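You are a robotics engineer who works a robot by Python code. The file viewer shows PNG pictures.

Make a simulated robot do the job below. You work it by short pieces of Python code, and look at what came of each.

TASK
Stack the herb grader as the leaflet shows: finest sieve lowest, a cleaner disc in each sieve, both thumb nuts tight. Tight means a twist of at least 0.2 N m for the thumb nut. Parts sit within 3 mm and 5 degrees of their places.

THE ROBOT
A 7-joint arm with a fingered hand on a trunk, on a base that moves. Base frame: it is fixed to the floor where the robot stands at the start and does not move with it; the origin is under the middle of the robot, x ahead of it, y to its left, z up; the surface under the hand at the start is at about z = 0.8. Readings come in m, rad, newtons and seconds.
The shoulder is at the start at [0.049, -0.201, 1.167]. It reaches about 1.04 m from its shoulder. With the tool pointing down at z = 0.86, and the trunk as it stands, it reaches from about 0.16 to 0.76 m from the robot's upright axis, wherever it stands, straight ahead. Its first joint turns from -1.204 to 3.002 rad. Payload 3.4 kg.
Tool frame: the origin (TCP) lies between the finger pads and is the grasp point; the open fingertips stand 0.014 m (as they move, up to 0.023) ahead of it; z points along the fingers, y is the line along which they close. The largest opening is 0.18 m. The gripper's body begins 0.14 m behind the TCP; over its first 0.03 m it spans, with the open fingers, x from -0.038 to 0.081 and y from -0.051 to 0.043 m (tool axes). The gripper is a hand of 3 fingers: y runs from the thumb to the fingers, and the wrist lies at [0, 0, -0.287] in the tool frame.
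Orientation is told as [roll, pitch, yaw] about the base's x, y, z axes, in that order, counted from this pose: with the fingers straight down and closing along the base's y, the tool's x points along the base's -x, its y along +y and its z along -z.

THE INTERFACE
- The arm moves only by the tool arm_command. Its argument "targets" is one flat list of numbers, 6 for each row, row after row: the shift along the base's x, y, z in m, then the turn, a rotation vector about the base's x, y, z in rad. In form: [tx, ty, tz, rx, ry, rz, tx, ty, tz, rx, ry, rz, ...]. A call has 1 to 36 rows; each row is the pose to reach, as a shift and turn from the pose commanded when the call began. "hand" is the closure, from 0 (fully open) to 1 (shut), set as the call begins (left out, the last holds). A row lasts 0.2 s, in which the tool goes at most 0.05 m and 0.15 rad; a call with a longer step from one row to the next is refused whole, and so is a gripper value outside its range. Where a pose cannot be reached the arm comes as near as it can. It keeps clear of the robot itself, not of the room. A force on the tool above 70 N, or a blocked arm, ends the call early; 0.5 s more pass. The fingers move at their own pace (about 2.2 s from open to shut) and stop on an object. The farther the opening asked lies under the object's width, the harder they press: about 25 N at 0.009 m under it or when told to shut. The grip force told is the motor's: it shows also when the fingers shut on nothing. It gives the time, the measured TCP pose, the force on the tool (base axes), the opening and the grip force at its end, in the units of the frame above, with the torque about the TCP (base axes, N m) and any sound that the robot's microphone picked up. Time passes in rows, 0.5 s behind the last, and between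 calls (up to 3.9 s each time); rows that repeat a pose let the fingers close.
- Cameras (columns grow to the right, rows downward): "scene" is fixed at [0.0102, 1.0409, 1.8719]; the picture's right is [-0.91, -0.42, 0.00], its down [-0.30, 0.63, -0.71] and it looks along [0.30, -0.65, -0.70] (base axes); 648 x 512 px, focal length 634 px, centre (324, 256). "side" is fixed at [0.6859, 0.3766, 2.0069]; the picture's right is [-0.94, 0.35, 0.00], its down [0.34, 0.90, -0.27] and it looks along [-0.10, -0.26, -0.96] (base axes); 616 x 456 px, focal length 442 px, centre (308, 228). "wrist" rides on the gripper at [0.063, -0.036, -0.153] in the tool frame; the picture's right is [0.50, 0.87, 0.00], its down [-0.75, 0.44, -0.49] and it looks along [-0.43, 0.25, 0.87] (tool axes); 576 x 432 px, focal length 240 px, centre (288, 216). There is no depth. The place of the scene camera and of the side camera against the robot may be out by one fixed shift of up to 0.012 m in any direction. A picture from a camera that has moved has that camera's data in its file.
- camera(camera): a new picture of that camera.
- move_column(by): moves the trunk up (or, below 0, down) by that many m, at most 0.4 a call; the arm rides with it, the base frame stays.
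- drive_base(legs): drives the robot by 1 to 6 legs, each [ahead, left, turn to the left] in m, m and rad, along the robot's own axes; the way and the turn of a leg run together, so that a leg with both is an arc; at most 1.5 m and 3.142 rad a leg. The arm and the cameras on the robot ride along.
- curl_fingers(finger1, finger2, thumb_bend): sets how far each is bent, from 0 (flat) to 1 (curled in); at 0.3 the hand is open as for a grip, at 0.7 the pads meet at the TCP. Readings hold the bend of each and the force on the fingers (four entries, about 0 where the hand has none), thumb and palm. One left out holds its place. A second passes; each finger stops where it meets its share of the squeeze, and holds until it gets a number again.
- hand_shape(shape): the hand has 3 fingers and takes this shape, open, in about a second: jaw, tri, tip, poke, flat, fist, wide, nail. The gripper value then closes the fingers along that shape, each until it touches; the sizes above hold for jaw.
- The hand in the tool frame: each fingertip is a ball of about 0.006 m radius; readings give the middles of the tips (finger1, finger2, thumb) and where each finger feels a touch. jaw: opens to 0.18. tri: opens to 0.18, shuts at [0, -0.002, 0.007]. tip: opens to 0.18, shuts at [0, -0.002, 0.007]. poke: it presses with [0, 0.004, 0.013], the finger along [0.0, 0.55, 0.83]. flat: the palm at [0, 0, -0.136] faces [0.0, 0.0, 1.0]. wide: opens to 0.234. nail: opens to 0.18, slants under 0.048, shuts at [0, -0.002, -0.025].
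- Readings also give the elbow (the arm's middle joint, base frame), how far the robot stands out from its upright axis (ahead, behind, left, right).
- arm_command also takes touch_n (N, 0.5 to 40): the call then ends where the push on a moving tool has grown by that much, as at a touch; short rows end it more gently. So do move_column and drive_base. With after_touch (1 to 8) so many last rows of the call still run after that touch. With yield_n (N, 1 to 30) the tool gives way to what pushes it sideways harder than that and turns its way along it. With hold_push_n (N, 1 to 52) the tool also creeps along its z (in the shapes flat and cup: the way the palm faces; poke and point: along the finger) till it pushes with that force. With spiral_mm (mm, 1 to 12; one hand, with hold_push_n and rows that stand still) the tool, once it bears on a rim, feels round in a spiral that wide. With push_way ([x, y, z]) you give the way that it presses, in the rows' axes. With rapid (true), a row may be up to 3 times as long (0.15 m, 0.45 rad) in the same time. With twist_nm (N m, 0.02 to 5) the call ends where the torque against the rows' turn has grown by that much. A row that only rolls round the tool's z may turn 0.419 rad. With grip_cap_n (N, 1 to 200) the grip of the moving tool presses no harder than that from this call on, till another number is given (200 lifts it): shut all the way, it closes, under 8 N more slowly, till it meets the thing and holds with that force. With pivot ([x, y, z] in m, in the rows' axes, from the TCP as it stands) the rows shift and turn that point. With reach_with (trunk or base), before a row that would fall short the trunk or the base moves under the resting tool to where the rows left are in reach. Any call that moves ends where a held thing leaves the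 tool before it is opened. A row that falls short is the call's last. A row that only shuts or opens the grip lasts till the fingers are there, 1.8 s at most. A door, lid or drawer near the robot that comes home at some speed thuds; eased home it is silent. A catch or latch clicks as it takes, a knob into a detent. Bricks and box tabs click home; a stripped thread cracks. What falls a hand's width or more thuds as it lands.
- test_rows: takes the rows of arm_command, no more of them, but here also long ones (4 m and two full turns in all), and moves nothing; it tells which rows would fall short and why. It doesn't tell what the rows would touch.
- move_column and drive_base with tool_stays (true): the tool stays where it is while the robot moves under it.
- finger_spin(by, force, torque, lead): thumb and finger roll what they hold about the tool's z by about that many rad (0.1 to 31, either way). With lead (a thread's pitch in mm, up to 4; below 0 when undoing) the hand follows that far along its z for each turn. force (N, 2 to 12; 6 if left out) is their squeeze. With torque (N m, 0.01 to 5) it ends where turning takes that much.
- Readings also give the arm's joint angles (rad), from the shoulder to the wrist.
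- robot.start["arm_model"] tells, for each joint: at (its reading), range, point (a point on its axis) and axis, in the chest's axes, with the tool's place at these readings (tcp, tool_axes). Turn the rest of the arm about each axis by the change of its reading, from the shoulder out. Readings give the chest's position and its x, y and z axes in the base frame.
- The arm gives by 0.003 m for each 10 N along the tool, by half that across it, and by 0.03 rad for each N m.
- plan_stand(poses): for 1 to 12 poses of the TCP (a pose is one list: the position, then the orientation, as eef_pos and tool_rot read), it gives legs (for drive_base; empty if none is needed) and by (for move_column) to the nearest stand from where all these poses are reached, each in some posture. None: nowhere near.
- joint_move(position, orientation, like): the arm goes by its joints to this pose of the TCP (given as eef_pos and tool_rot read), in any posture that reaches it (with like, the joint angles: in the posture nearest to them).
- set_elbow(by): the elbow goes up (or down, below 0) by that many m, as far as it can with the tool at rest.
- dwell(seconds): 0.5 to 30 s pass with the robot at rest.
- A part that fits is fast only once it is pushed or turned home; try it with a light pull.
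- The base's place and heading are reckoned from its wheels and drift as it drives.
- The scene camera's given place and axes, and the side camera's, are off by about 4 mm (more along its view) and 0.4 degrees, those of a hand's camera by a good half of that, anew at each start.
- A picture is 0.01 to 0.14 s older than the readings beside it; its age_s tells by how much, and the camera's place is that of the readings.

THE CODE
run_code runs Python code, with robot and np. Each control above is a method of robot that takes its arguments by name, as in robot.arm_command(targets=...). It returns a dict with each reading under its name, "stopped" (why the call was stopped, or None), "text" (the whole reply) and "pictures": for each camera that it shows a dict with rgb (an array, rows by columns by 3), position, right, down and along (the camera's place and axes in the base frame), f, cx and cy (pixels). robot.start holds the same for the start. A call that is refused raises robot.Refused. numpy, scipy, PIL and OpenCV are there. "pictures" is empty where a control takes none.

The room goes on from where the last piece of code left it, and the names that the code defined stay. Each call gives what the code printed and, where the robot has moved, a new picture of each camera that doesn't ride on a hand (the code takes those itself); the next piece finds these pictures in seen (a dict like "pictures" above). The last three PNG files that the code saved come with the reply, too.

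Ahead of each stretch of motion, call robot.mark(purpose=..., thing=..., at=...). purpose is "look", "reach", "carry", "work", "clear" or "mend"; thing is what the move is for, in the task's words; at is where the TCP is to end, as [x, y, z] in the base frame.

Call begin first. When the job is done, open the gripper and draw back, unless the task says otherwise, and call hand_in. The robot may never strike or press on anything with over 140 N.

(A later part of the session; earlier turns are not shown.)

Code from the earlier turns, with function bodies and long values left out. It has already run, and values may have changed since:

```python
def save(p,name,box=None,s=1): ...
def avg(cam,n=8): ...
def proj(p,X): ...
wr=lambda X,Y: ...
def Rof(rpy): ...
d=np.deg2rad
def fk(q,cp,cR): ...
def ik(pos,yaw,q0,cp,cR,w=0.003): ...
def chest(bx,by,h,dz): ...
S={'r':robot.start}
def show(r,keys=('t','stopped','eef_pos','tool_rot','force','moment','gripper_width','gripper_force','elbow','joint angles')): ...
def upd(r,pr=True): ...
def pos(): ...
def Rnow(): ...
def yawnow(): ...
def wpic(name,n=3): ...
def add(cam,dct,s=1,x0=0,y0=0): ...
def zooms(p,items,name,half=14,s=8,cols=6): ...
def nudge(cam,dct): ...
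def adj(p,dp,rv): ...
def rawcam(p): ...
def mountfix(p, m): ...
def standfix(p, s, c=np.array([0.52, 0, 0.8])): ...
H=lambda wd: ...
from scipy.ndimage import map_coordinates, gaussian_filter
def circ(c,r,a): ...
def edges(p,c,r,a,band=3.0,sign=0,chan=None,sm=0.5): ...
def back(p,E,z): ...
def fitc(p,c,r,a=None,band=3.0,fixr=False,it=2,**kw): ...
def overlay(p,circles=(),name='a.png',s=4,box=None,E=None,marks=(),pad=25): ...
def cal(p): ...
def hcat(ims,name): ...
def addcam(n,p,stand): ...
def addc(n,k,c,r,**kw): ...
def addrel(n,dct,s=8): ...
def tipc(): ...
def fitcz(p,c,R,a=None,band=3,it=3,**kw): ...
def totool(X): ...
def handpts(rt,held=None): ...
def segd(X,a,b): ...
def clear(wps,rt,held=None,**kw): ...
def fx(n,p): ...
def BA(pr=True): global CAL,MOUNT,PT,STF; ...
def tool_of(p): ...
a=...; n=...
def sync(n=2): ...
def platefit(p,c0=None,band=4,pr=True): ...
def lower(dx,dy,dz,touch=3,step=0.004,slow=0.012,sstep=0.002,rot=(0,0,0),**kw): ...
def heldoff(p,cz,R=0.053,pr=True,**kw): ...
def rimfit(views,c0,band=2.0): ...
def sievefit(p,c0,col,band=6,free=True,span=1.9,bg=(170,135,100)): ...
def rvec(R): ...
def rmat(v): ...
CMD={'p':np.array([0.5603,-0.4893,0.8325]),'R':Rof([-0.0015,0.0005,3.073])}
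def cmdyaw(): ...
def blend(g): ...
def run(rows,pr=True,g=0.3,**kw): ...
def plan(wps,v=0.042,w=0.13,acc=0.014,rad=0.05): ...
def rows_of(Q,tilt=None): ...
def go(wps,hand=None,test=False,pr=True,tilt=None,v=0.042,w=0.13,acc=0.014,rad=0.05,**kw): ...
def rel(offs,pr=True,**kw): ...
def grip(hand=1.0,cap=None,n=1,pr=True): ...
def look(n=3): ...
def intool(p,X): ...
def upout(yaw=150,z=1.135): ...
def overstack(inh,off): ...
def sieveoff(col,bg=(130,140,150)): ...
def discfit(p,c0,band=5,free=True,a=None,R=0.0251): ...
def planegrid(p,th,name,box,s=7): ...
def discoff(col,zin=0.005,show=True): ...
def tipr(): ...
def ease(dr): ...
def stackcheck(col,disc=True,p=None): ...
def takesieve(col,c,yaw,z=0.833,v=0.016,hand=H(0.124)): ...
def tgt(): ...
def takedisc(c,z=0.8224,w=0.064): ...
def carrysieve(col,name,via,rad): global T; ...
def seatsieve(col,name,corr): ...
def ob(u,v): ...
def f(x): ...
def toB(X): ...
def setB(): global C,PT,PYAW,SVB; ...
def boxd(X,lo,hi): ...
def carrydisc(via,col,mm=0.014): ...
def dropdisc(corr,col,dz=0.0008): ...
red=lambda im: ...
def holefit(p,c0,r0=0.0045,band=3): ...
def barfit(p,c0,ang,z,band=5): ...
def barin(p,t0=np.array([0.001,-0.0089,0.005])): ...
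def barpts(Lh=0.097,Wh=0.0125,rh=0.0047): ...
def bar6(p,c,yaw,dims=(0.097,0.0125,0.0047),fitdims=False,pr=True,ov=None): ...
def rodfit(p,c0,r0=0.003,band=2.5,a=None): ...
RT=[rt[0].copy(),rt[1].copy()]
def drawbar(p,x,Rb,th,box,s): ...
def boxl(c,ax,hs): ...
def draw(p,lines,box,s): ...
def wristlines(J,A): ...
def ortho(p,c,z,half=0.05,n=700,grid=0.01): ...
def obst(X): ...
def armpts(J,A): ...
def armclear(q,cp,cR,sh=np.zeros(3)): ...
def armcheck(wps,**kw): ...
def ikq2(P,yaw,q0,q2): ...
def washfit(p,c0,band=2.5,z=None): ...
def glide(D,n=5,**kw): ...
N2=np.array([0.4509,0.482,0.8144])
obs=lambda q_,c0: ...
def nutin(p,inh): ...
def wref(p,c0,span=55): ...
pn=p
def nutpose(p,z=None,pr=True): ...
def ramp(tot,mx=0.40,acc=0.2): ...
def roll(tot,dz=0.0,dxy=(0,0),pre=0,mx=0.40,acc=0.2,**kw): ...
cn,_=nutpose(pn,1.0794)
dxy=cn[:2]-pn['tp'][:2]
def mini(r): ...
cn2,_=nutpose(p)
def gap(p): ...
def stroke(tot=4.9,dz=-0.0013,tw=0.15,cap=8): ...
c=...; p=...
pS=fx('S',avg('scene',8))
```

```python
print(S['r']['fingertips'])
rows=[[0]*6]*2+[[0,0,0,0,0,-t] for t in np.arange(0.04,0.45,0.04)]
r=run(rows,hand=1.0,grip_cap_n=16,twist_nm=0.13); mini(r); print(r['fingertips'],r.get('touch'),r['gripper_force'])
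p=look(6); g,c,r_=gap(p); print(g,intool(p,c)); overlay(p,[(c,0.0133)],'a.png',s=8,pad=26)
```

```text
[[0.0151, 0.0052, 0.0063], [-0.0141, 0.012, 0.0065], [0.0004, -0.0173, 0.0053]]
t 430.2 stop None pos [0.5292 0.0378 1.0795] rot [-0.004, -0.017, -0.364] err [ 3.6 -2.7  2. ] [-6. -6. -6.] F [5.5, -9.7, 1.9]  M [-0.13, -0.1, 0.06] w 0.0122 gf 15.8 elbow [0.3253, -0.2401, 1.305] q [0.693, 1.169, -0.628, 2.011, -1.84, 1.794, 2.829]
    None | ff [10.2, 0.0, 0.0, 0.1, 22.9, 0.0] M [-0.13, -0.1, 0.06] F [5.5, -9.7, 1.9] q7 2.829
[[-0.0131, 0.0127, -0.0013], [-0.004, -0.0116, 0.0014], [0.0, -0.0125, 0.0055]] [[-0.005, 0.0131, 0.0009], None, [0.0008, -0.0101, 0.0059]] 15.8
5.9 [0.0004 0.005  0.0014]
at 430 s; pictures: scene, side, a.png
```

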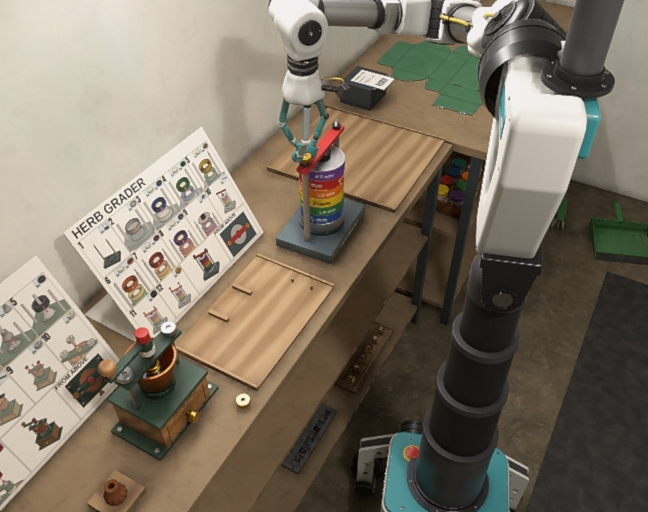

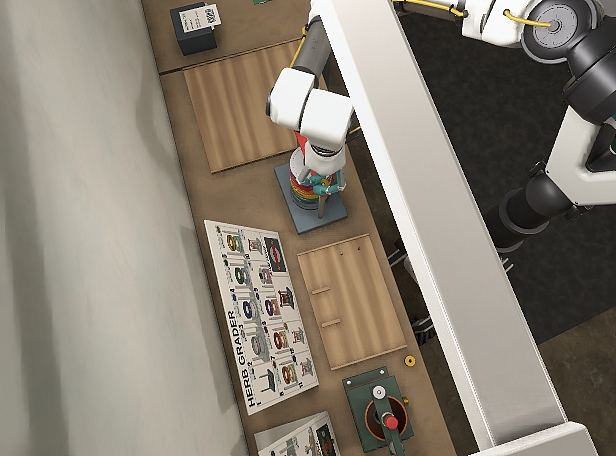

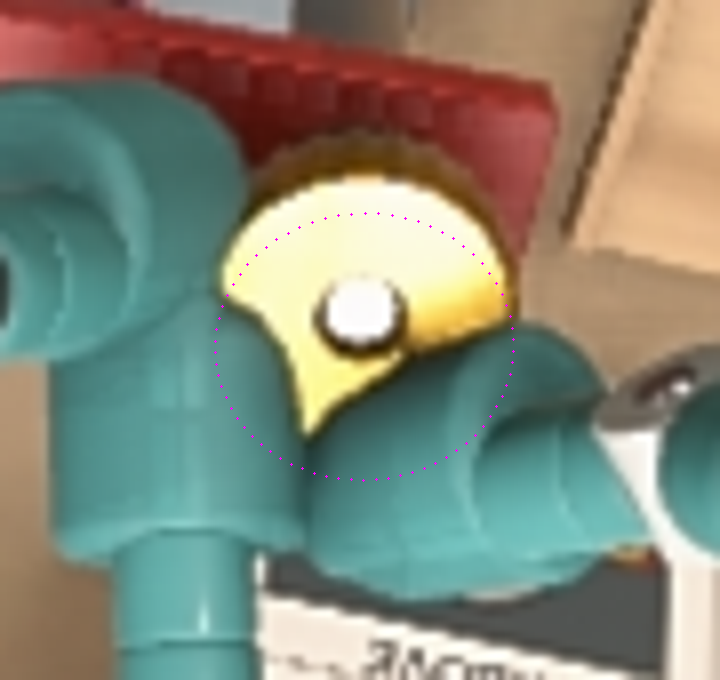

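```python
robot.mark(purpose='mend',thing='thumb nut',at=[0.5265,0.0415,1.093])
r=rel([[0,0,0.007],[0.0005,0.0005,0.014],[0.001,0.001,0.016],[0.001,0.001,0.016]],hand=H(0.038)); mini(r); print(r['fingertips'],r.get('touch'))
p=look(6); c,r_=nutpose(p,1.0765); overlay(p,[(c,0.0133)],'a.png',s=8,pad=36)
pS=fx('S',avg('scene',8)); save(pS,'b.png',box=(270,110,370,265),s=6)
```

```text
t 431.5 stop None pos [0.5266 0.0421 1.095 ] rot [-0.002, -0.009, -0.359] err [-1.1  1.4  0.9] [1. 2. 1.] F [0.3, -0.1, 0.0]  M [0.03, -0.01, -0.05] w 0.0371 gf 0.1 elbow [0.3265, -0.2413, 1.3092] q [0.717, 1.169, -0.618, 2.012, -1.81, 1.82, 2.827]
    None | ff [0.0, 0.0, 0.1, 0.0, 0.1, 0.0] M [0.03, -0.01, -0.05] F [0.3, -0.1, 0.0] q7 2.827
[[0.0236, 0.0125, 0.0077], [-0.0222, 0.0134, 0.0077], [-0.0002, -0.0258, 0.0078]] None
nut [0.5249 0.0406 1.0765] 0.01323 0.93 tool [-0.0006  0.0004  0.0171]
at 432 s; pictures: scene, side, a.png, b.png
```

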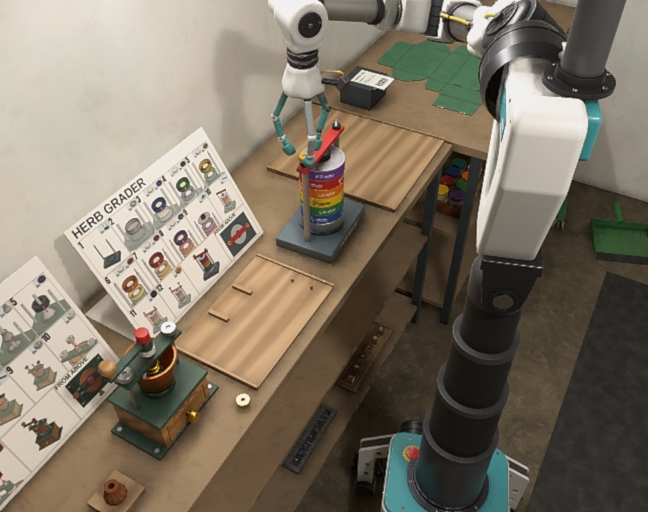

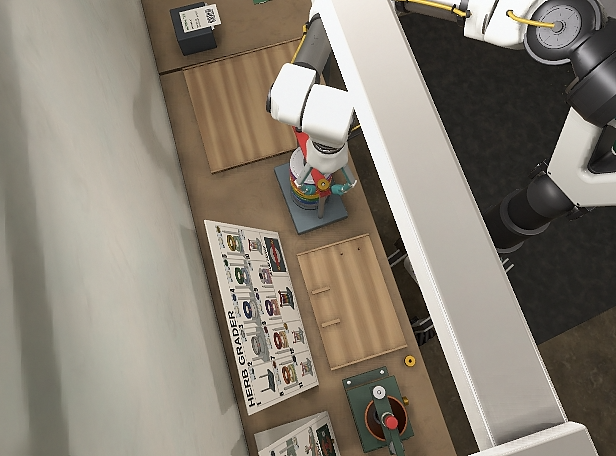

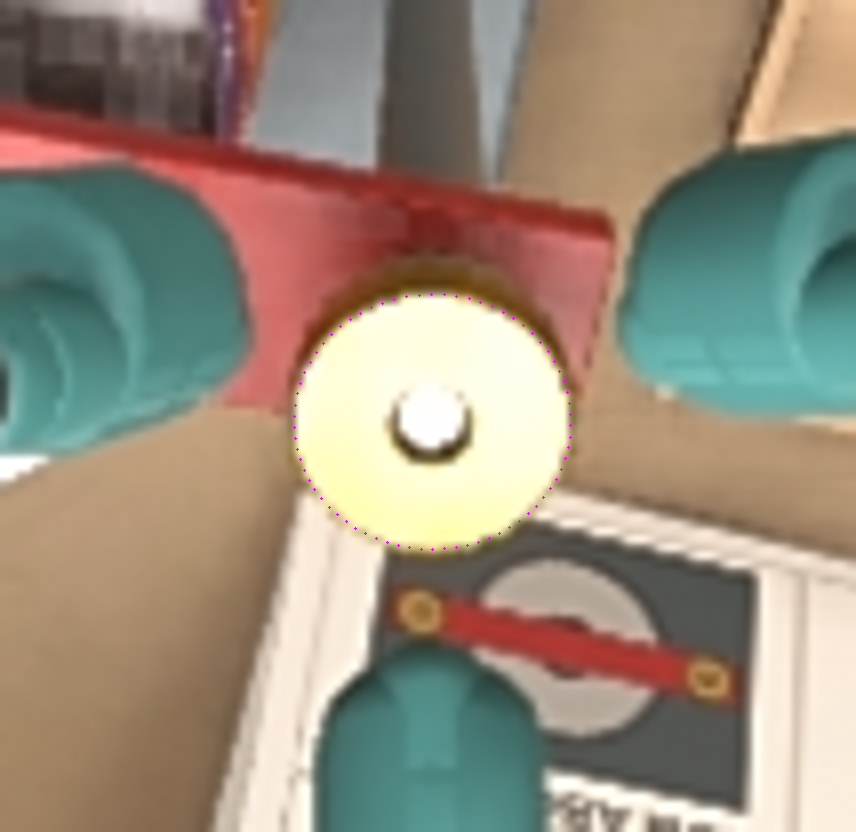

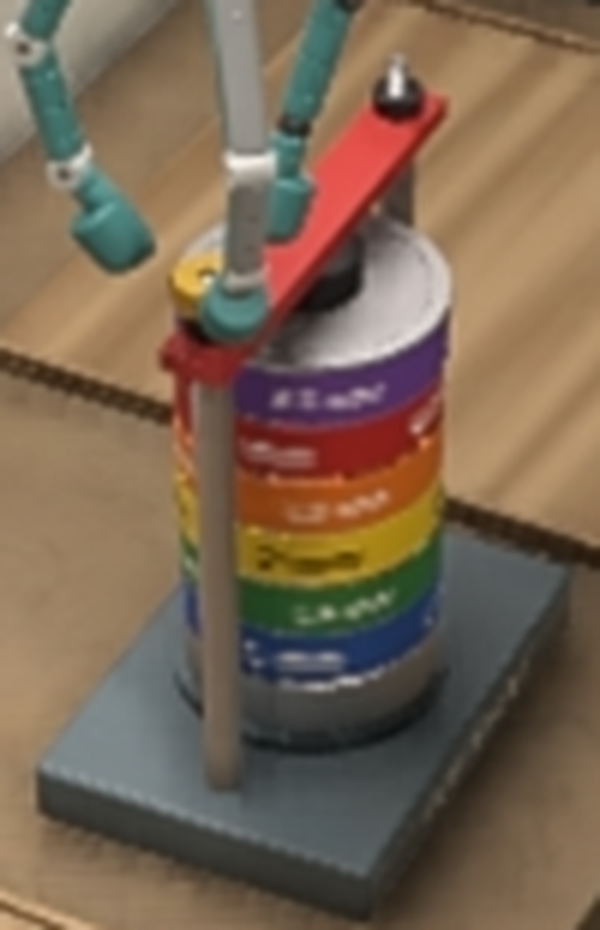

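```python
def meanM(n=12):
    R_=[robot.camera(camera='wrist') for _ in range(n)]
    M=np.array([x_['moment'] for x_ in R_]); F=np.array([x_['force'] for x_ in R_]); ff=np.array([x_['finger forces'] for x_ in R_]).mean(0)
    print('   M',M.mean(0),'sd',M.std(0),'F',F.mean(0),'ff',np.round(ff,1),'tips',R_[-1]['fingertips'],'w',R_[-1]['gripper_width']); return M.mean(0)[2]
meanM()
dxy=c[:2]-p['tp'][:2]; print(dxy)
robot.mark(purpose='work',thing='thumb nut',at=[0.526,0.0415,1.0752])
tot=2.6; a=ramp(tot,0.145,0.08); n=len(a); print(n)
try:
    r=roll(tot,dz=1.0752-CMD['p'][2],dxy=0.7*dxy)
except robot.Refused as e:
    print('refused',e); r=roll(1.8,dz=1.0752-CMD['p'][2],dxy=0.7*dxy,mx=0.145,acc=0.08)
mini(r)
p=look(6); c,r_=nutpose(p,1.0765); print(c[:2]-p['tp'][:2],p['tp'])
```

```text
Traceback (most recent call last):
  File "code155", line 5, in <module>
    meanM()
    ~~~~~^^
  File "code155", line 3, in meanM
    M=np.array([x_['moment'] for x_ in R_]); F=np.array([x_['force'] for x_ in R_]); ff=np.array([x_['finger forces'] for x_ in R_]).mean(0)
                ~~^^^^^^^^^^
KeyError: 'moment'
at 432 s; pictures: none, as the robot has not moved
```

```python
dxy=c[:2]-p['tp'][:2]; print(dxy)
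robot.mark(purpose='work',thing='thumb nut',at=[0.526,0.0415,1.0752])
try:
    r=roll(2.6,dz=1.0752-CMD['p'][2],dxy=0.7*dxy)
except robot.Refused as e:
    print('refused',e); r=roll(1.8,dz=1.0752-CMD['p'][2],dxy=0.7*dxy,mx=0.145,acc=0.08)
mini(r)
p=look(6); c,r_=nutpose(p,1.0765); print(c[:2]-p['tp'][:2],p['tp'])
overlay(p,[(c,0.0133)],'a.png',s=8,pad=26)
```

```text
[0.0008 0.0001]
refused row 2 steps farther than a row can; nothing moved
t 434.8 stop None pos [0.5303 0.0431 1.0748] rot [0.0, -0.014, 1.442] err [ 2.4  1.9 -0.4] [4. 1. 2.] F [0.0, -0.3, 0.7]  M [0.0, 0.01, 0.0] w 0.0368 gf 0.0 elbow [0.3248, -0.2449, 1.318] q [0.747, 1.204, -0.719, 1.988, -1.794, 1.723, 1.016]
    None | ff [0.0, 0.0, 0.0, 0.0, 0.0, 0.0] M [0.0, 0.01, 0.0] F [0.0, -0.3, 0.7] q7 1.016
nut [0.5271 0.0421 1.0765] 0.01298 0.92 tool [ 0.0007  0.003  -0.0023]
[-0.003  -0.0003] [0.5301 0.0424 1.0742]
at 435 s; pictures: scene, side, a.png
```

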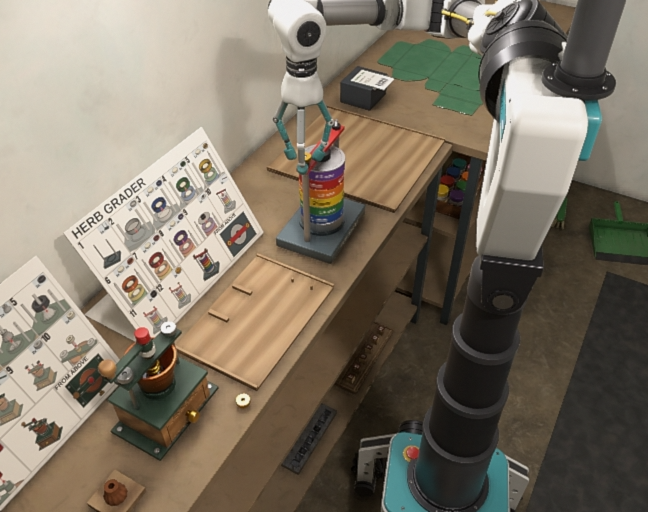

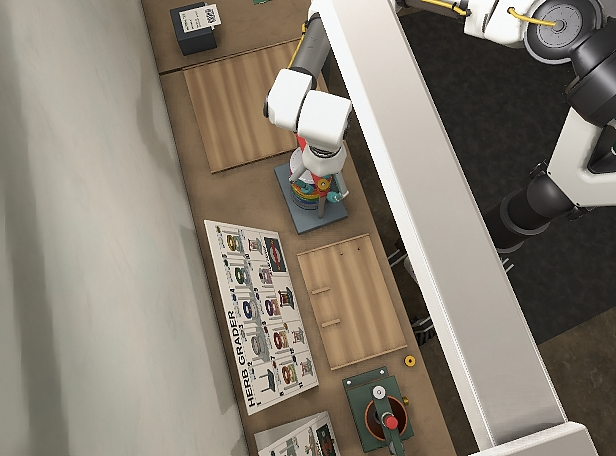

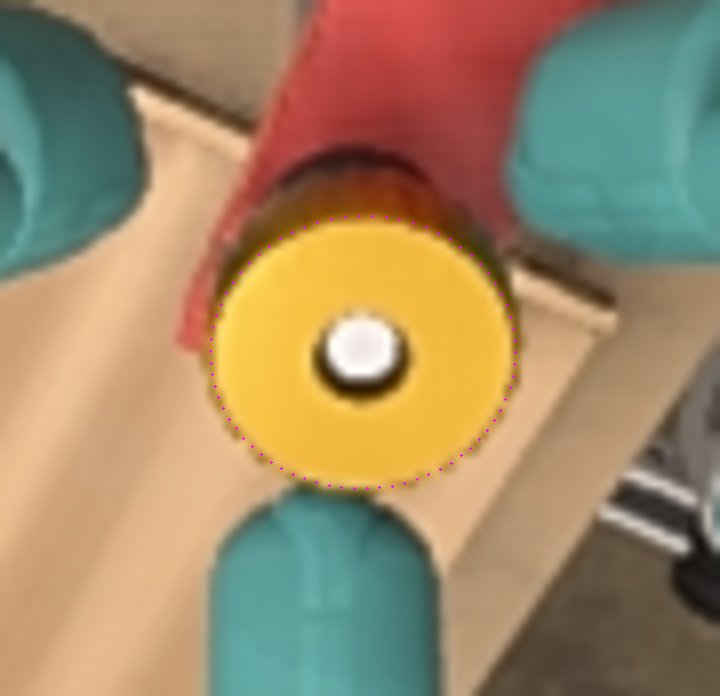

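```python
r=rel([[-0.0016,0,0.0003],[-0.0022,0,0.0005]])
p=look(6); c,r_=nutpose(p,1.0765); dxy=c[:2]-p['tp'][:2]; print(dxy,p['tp'])
if np.linalg.norm(dxy)<0.0015:
    r=rel([[0.6*dxy[0],0.6*dxy[1],0]]*4,hand=H(0.019),grip_cap_n=10); mini(r); print(r['fingertips'],r.get('touch'))
```

```text
t 435.5 stop None pos [0.5258 0.0429 1.0745] rot [-0.001, -0.014, 1.442] err [-0.6  1.2 -1.1] [2. 0. 1.] F [-0.2, -0.3, 0.1]  M [-0.01, 0.02, 0.0] w 0.0368 gf 0.1 elbow [0.3225, -0.2513, 1.3158] q [0.742, 1.21, -0.719, 2.0, -1.792, 1.719, 1.021]
nut [0.5277 0.0423 1.0765] 0.01301 0.94 tool [ 0.0002 -0.0004 -0.0024]
[ 0.0004 -0.0003] [0.5273 0.0426 1.0741]
t 437.0 stop None pos [0.526  0.0426 1.0743] rot [0.003, -0.014, 1.443] err [-0.5  0.7 -1. ] [2. 4. 2.] F [1.1, -0.1, -0.4] [1.27, -0.78, 0.28] M [-0.02, 0.0, 0.02] w 0.025 gf 7.2 elbow [0.3225, -0.2513, 1.3158] q [0.742, 1.211, -0.719, 2.0, -1.792, 1.719, 1.023]
    None | ff [5.5, 4.6, 0.0, 0.0, 6.4, 0.0] M [-0.02, 0.0, 0.02] F [1.1, -0.1, -0.4] q7 1.023
[[0.015, 0.0092, 0.0074], [-0.0145, 0.0078, 0.0058], [-0.0004, -0.0182, 0.0072]] [[0.0119, 0.0068, 0.0069], [-0.0109, 0.0058, 0.0065], [0.0001, -0.0143, 0.0077]]
at 437 s; pictures: scene, side
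```

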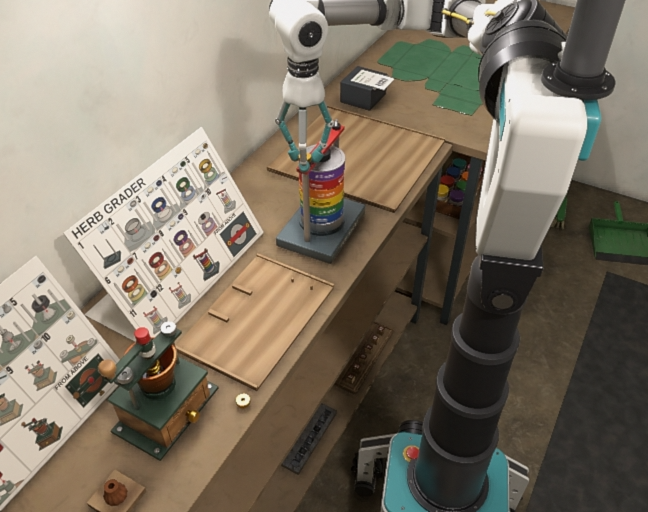

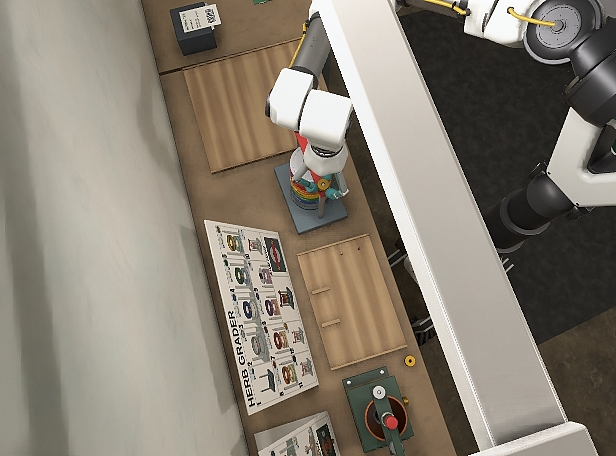

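```python
def tipang(r): 
    T=np.array(r['fingertips']); print('    tip ang',np.round(np.rad2deg(np.arctan2(T[:,1],T[:,0])),0),'r',np.round(np.hypot(T[:,0],T[:,1]),4),'z',T[:,2],'touch',r.get('touch'),'gf',r['gripper_force'],'w',r['gripper_width'])
def knurl(p,c):
    a=np.deg2rad(np.arange(0,360,0.5)); X=circ(c-[0,0,0.005],0.0136,a); u=proj(p,X)
    return a,map_coordinates(p['rgb'].astype(float)[...,0],[u[:,1]-.5,u[:,0]-.5],order=3)
pk0=look(8); ck0,_=nutpose(pk0,1.0765)
r=run([[0,0,0,0,0,-t] for t in np.arange(0.04,0.29,0.04)],twist_nm=0.19); mini(r); tipang(r)
p=look(8); c,r_=nutpose(p,1.0765)
hcat([ortho(pk0,ck0,1.072,0.022,500,1),ortho(p,c,1.072,0.022,500,1)],'a.png')
```

```text
nut [0.5277 0.0424 1.0765] 0.01311 0.99 tool [-0.0002 -0.0002 -0.0024]
t 439.5 stop None pos [0.5255 0.0424 1.0738] rot [0.0, -0.016, 1.169] err [-0.8  0.3 -1.2] [ 3. -1.  7.] F [0.0, 0.1, 0.8]  M [0.01, -0.06, 0.16] w 0.025 gf 10.7 elbow [0.3204, -0.2483, 1.3192] q [0.728, 1.213, -0.702, 2.005, -1.798, 1.717, 1.293]
    None | ff [7.8, 10.3, 0.0, 0.0, 8.6, 0.1] M [0.01, -0.06, 0.16] F [0.0, 0.1, 0.8] q7 1.293
    tip ang [ 26. 144. -91.] r [0.0169 0.0175 0.0182] z [0.0049 0.0066 0.0072] touch [[0.0112, 0.0063, 0.0054], [-0.0121, 0.007, 0.0068], [-0.0004, -0.0132, 0.0081]] gf 10.7 w 0.025
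nut [0.5264 0.0417 1.0765] 0.01306 0.98 tool [-0.0015 -0.0004 -0.003 ]
at 439 s; pictures: scene, side, a.png
```

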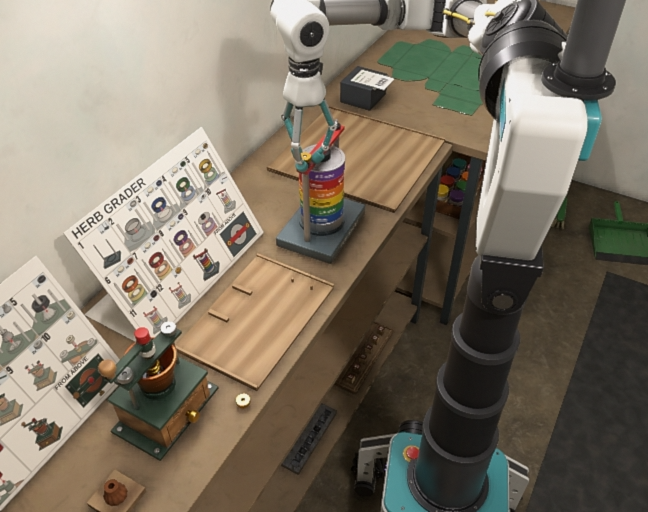

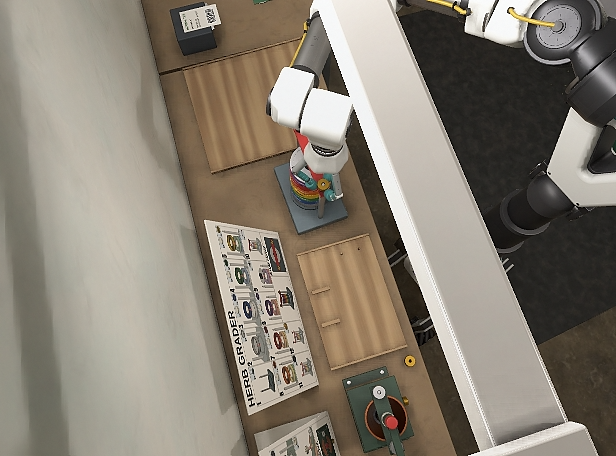

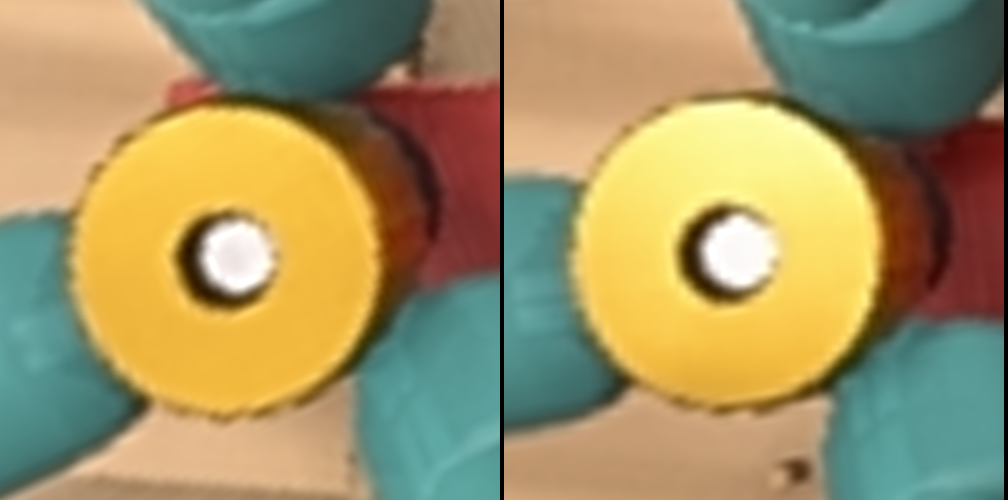

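```python
r=run([[0,0,0,0,0,-t] for t in np.arange(0.04,0.25,0.04)],twist_nm=0.12); mini(r); tipang(r)
p=look(8); c,r_=nutpose(p,1.0765)
```

```text
t 441.2 stop None pos [0.5256 0.0413 1.0747] rot [-0.002, -0.015, 0.929] err [-0.5 -0.9  0.1] [-0. -2.  5.] F [0.9, 1.0, 0.3]  M [0.01, 0.02, 0.12] w 0.0258 gf 9.5 elbow [0.3228, -0.2451, 1.3151] q [0.721, 1.204, -0.689, 2.007, -1.806, 1.73, 1.538]
    None | ff [8.8, 8.2, 0.1, 0.0, 8.5, 0.0] M [0.01, 0.02, 0.12] F [0.9, 1.0, 0.3] q7 1.538
    tip ang [ 27. 159. -90.] r [0.017  0.0167 0.018 ] z [0.0063 0.006  0.0064] touch [[0.0116, 0.0056, 0.0059], [-0.0116, 0.0043, 0.0067], [0.0001, -0.0142, 0.0064]] gf 9.5 w 0.0258
nut [0.527  0.0409 1.0765] 0.01311 0.96 tool [-0.0006 -0.0006 -0.0025]
at 441 s; pictures: scene, side
```

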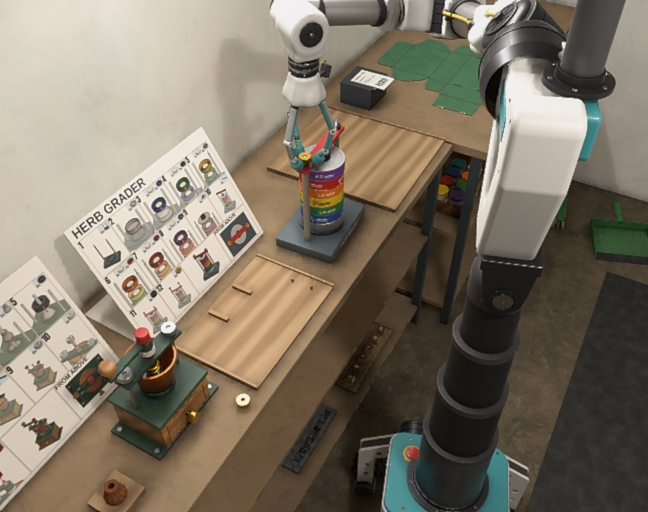

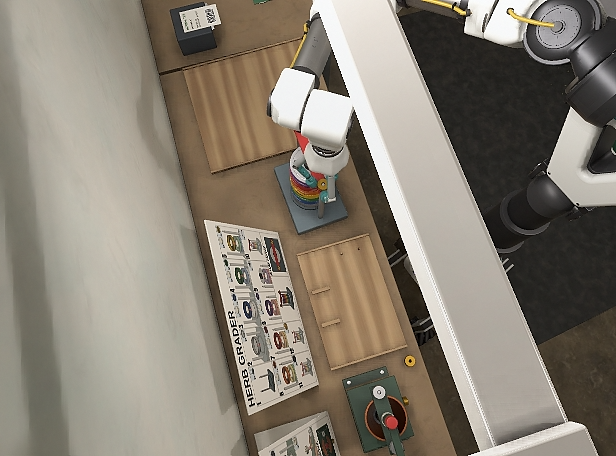

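```python
r=run([[0]*6]*3,grip_cap_n=15,g=0.1); mini(r); tipang(r)
pk1=look(8); ck1,_=nutpose(pk1,1.0765)
```

```text
t 441.9 stop None pos [0.5259 0.0411 1.0747] rot [-0.002, -0.015, 0.929] err [-0.  -0.8  0.1] [-0. -2.  4.] F [1.6, -0.3, 0.0] [1.94, 0.39, -0.16] M [-0.01, 0.03, 0.16] w 0.025 gf 14.7 elbow [0.3179, -0.2476, 1.3123] q [0.721, 1.204, -0.689, 2.007, -1.806, 1.73, 1.538]
    None | ff [13.1, 12.5, 0.0, 0.1, 13.2, 0.0] M [-0.01, 0.03, 0.16] F [1.6, -0.3, 0.0] q7 1.538
    tip ang [ 27. 154. -90.] r [0.017  0.0164 0.0172] z [0.0063 0.006  0.0057] touch [[0.0121, 0.0064, 0.0066], [-0.0124, 0.0048, 0.006], [-0.0002, -0.0126, 0.0068]] gf 14.7 w 0.025
nut [0.527  0.0409 1.0765] 0.01306 0.96 tool [-0.0004 -0.0002 -0.0025]
at 442 s; pictures: scene, side
```

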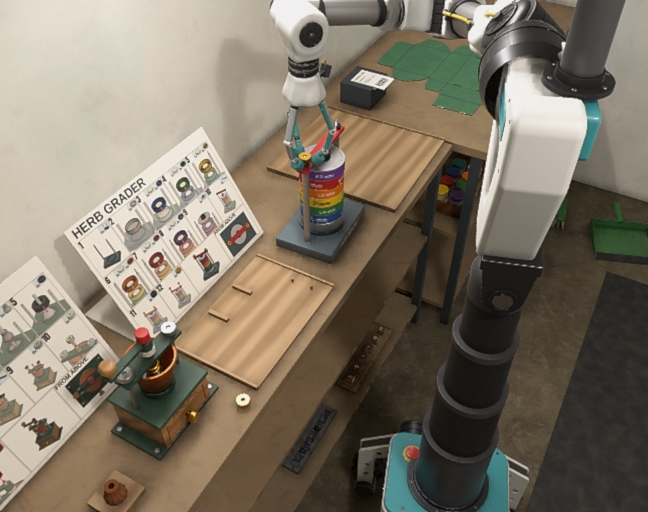

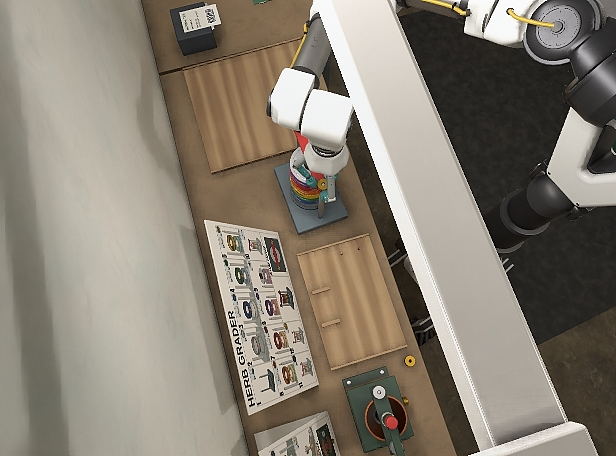

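```python
r=run([[0,0,0,0,0,-t] for t in np.arange(0.04,0.25,0.04)],twist_nm=0.15,g=0.1); mini(r); tipang(r)
p=look(8); c,r_=nutpose(p,1.0765)
hcat([overlay(pk1,[],None,s=12,box=(262,172,316,232)),overlay(p,[],None,s=12,box=(262,172,316,232))],'a.png')
```

```text
t 443.7 stop None pos [0.5269 0.0407 1.0746] rot [-0.006, -0.013, 0.688] err [ 1.  -1.2 -0. ] [-5. -2.  2.] F [2.8, 0.1, 0.7]  M [0.01, -0.01, 0.24] w 0.0244 gf 14.8 elbow [0.3194, -0.2448, 1.3127] q [0.712, 1.199, -0.677, 2.011, -1.815, 1.74, 1.778]
    None | ff [13.7, 15.4, 0.0, 0.0, 13.5, 0.1] M [0.01, -0.01, 0.24] F [2.8, 0.1, 0.7] q7 1.778
    tip ang [ 22. 145. -87.] r [0.0164 0.0167 0.0163] z [0.0061 0.0061 0.0062] touch [[0.0128, 0.0057, 0.0061], [-0.0109, 0.0089, 0.0056], [0.0008, -0.0132, 0.0058]] gf 14.8 w 0.0244
nut [0.5271 0.0419 1.0765] 0.01318 1.0 tool [-0.0007  0.0007 -0.0026]
at 444 s; pictures: scene, side, a.png
```

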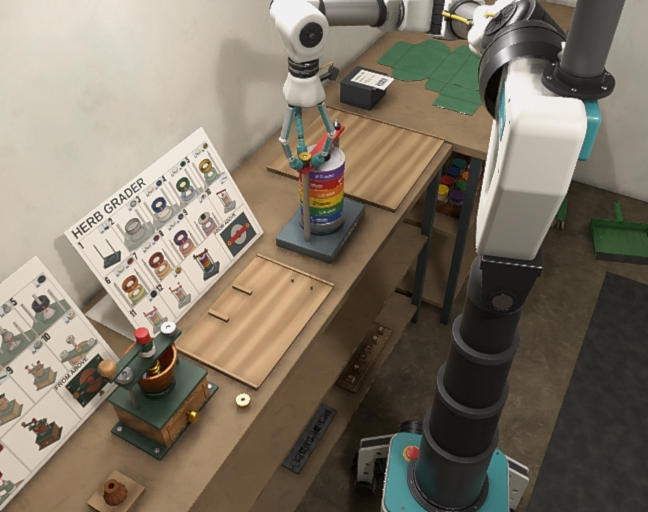

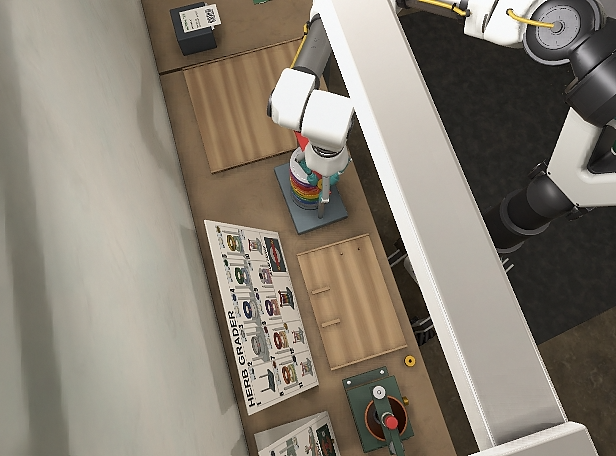

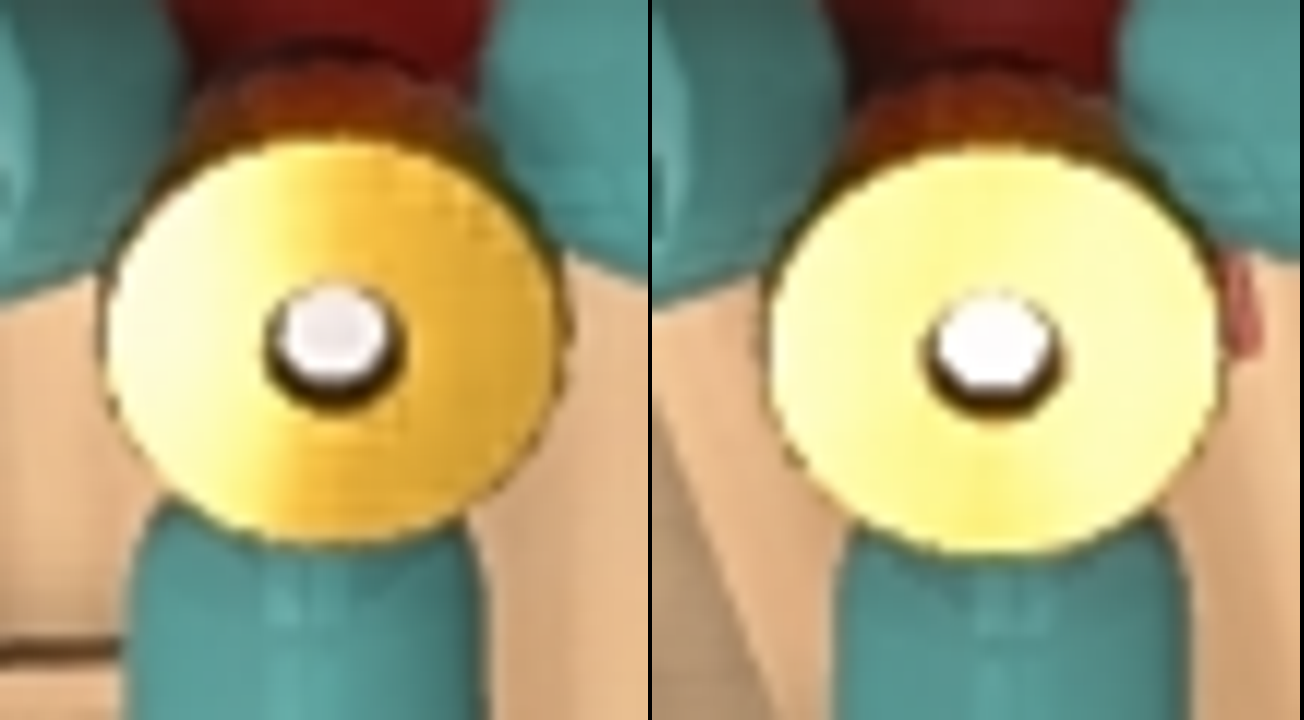

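```python
r=run([[0,0,0,0,0,-t] for t in np.arange(0.04,0.21,0.04)],twist_nm=0.12,g=0.1); mini(r); tipang(r)
p=look(8); c,r_=nutpose(p,1.0765)
```

```text
t 445.5 stop None pos [0.5266 0.034  1.0754] rot [-0.008, -0.011, 0.482] err [ 0.6 -7.7  0.8] [-7. -0. -4.] F [-1.4, -11.9, 2.2]  M [-0.01, -0.01, 0.02] w 0.0195 gf 6.8 elbow [0.3207, -0.2464, 1.3116] q [0.705, 1.197, -0.665, 2.011, -1.822, 1.752, 1.983]
    None | ff [11.2, 12.4, 0.1, 0.0, 7.0, 0.1] M [-0.01, -0.01, 0.02] F [-1.4, -11.9, 2.2] q7 1.983
    tip ang [  34. -122.  -89.] r [0.0164 0.0149 0.0112] z [0.0063 0.0005 0.0059] touch [[0.0088, 0.009, 0.0052], [-0.0101, -0.0049, -0.0018], [-0.0006, -0.0096, 0.0037]] gf 6.8 w 0.0195
nut [0.5271 0.0308 1.0765] 0.01241 0.16 tool [-0.001  -0.0025 -0.002 ]
at 445 s; pictures: scene, side
```

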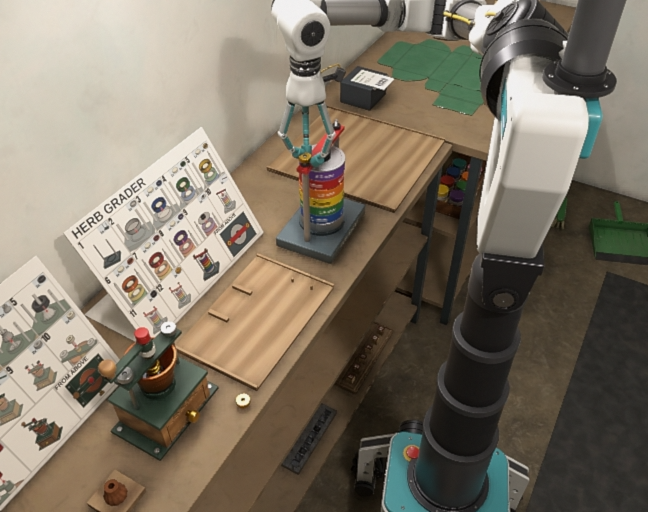

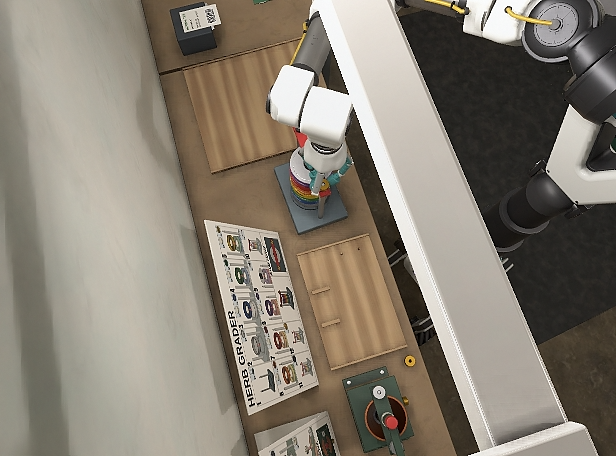

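```python
robot.mark(purpose='mend',thing='thumb nut',at=[0.526,0.041,1.11])
r=rel([[0,0,0.004],[0,0,0.014],[0,0,0.028],[0,0,0.035]],hand=H(0.04),grip_cap_n=8); mini(r); tipang(r)
p=look(6); c,r_=nutpose(p,1.0765); overlay(p,[(c,0.0133)],'a.png',s=8,pad=36)
Hh=handpts(0.026)
for y in range(-30,300,15):
    X=np.r_[N2[:2],0.816]+Hh[:,:3]@Rof([0,0,d(y)]).T; best=9
    for dz in np.arange(0,0.2,0.02):
        o=obst(X+[0,0,dz]); best=min(best,(o['mill']-Hh[:,3]).min())
    print(y,round(best,3),end='; ')
```

```text
t 446.9 stop None pos [0.5268 0.0417 1.1115] rot [-0.003, -0.016, 0.48] err [ 0.8 -0.   1.9] [-1. -2. -6.] F [-1.0, -0.2, -0.4]  M [-0.01, 0.0, -0.02] w 0.0401 gf 0.2 elbow [0.3313, -0.2422, 1.3177] q [0.764, 1.192, -0.639, 2.023, -1.772, 1.82, 2.0]
    None | ff [0.0, 0.0, 0.0, 0.2, 0.0, 0.0] M [-0.01, 0.0, -0.02] F [-1.0, -0.2, -0.4] q7 2.0
    tip ang [ 32. 153. -90.] r [0.0271 0.0263 0.0266] z [0.0072 0.0078 0.0074] touch None gf 0.2 w 0.0401
nut [0.5274 0.0416 1.0765] 0.01314 1.0 tool [-0.001   0.0001  0.0336]
-30 -0.001; -15 -0.007; 0 -0.0; 15 0.008; 30 0.022; 45 0.033; 60 0.027; 75 0.016; 90 -0.001; 105 -0.007; 120 -0.0; 135 0.008; 150 0.012; 165 0.015; 180 0.022; 195 0.016; 210 -0.001; 225 -0.007; 240 -0.0; 255 0.008; 270 0.022; 285 0.033;
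at 447 s; pictures: scene, side, a.png
```

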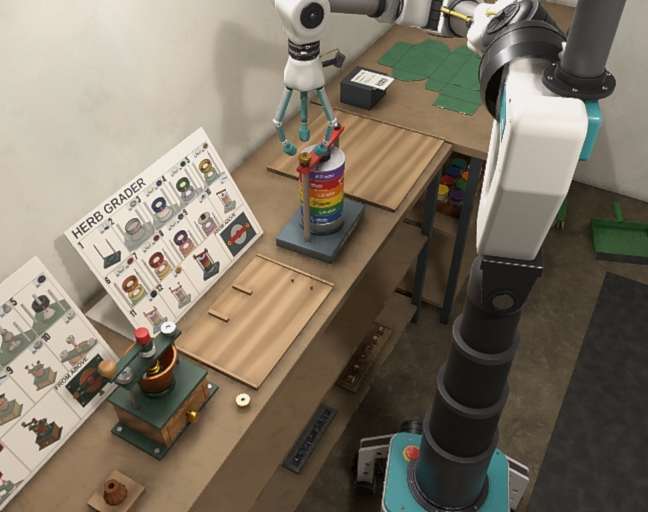

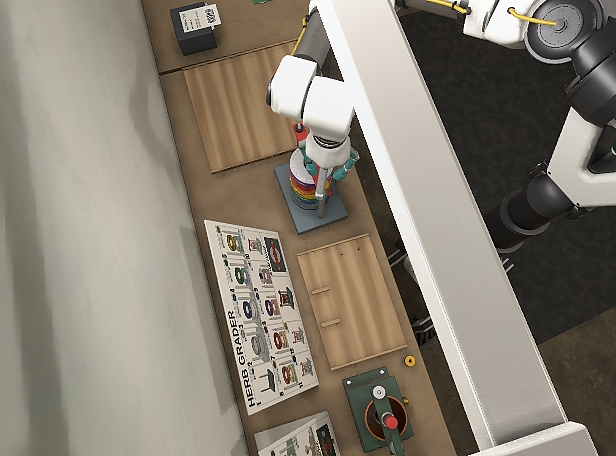

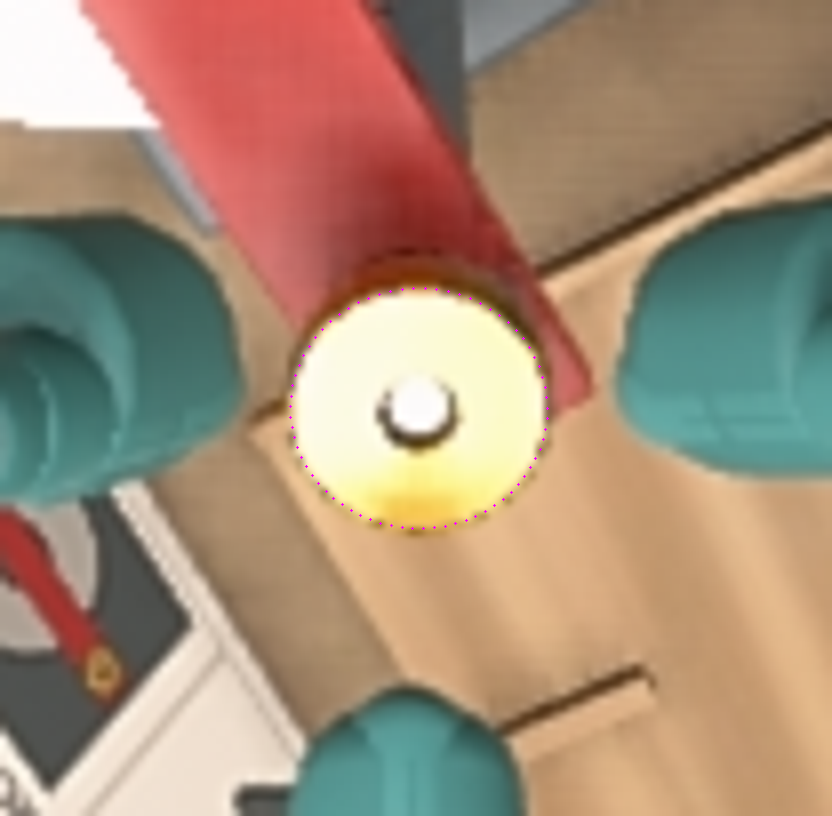

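```python
_ob3=obst
def obst(X):
    o=_ob3(X); o['nut2']=np.hypot(np.maximum(0,np.hypot(X[:,0]-RT[1][0],X[:,1]-RT[1][1])-0.014),np.maximum(0,np.abs(X[:,2]-1.069)-0.008)); return o
yn=d(48)
wps=[[0.50,0.12,1.125,d(32)],[0.46,0.40,1.06,d(46)],[N2[0],N2[1],0.96,yn],[N2[0],N2[1],0.862,yn]]; rad=[0.05,0.08,0.05]
m=clear(wps,0.027,rad=rad); armcheck(wps+[[N2[0],N2[1],0.815,yn]],rad=rad+[0.001]); go(wps,test=True,rad=rad)
```

```text
18 rows {'rod2top': (0.023, [0.52, 0.06, 1.11]), 'mill': (0.039, [0.45, 0.48, 0.87]), 'bar': (0.043, [0.52, 0.05, 1.11]), 'nut2': (0.02, [0.52, 0.06, 1.11])}
arm {} last q [ 0.81  0.06 -1.27  1.19 -2.36  1.48  2.02] elbow [0.3929 0.1323 1.1559] 0.0
18 every row is in reach
at 447 s; pictures: scene, side
```

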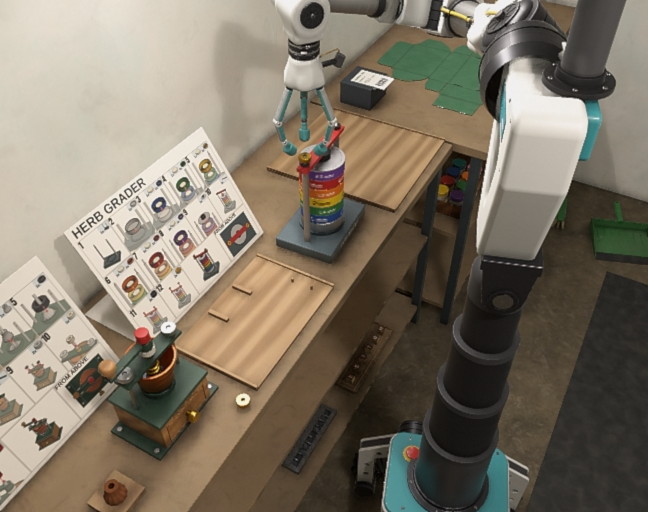

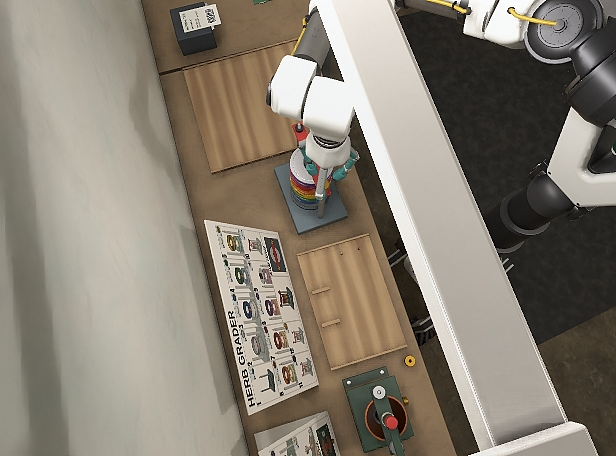

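```python
robot.mark(purpose='reach',thing='thumb nut',at=[float(N2[0]),float(N2[1]),0.815])
r=go(wps,rad=rad); print(r['fingertips'],r['shape'])
p=look(8); pn2=p
c,r_,E,q=fitc(p,N2,0.004,band=3.5,sign=-1,it=3); print('bore',c,r_,q,intool(p,c))
c2,r2,E,q=fitc(p,c,0.013,band=2.5,it=3); print('head',c2,r2,q)
armcheck([[N2[0],N2[1],0.815,yn]])
hcat([ortho(p,N2,0.8144,0.05),overlay(p,[(c,r_),(c2,r2),(c2-[0,0,0.009],0.014)],None,s=12,pad=14)],'a.png')
```

```text
t 451.7 stop None pos [0.4506 0.4826 0.8636] rot [-0.005, 0.002, 0.833] err [-0.3  0.6  1.6] [-5. -2. -5.] F [0.0, 0.0, -0.2]  M [-0.01, 0.03, -0.01] w 0.041 gf 0.1 elbow [0.4387, 0.1345, 1.2144] q [1.005, 0.105, -1.484, 1.309, -2.133, 1.457, 2.192]
[[0.0224, 0.0135, 0.0077], [-0.0225, 0.0129, 0.0069], [0.0001, -0.0267, 0.0061]] tip
bore [0.4504 0.4834 0.8144] 0.0041138833717293275 1.0 [-0.0013  0.0008  0.0485]
head [0.4508 0.4835 0.8144] 0.013363237286662786 0.7333333333333333
arm {} last q [ 0.95  0.08 -1.5   1.18 -2.15  1.36  2.11] elbow [0.424  0.1369 1.1929] 0.0
at 452 s; pictures: scene, side, a.png
```

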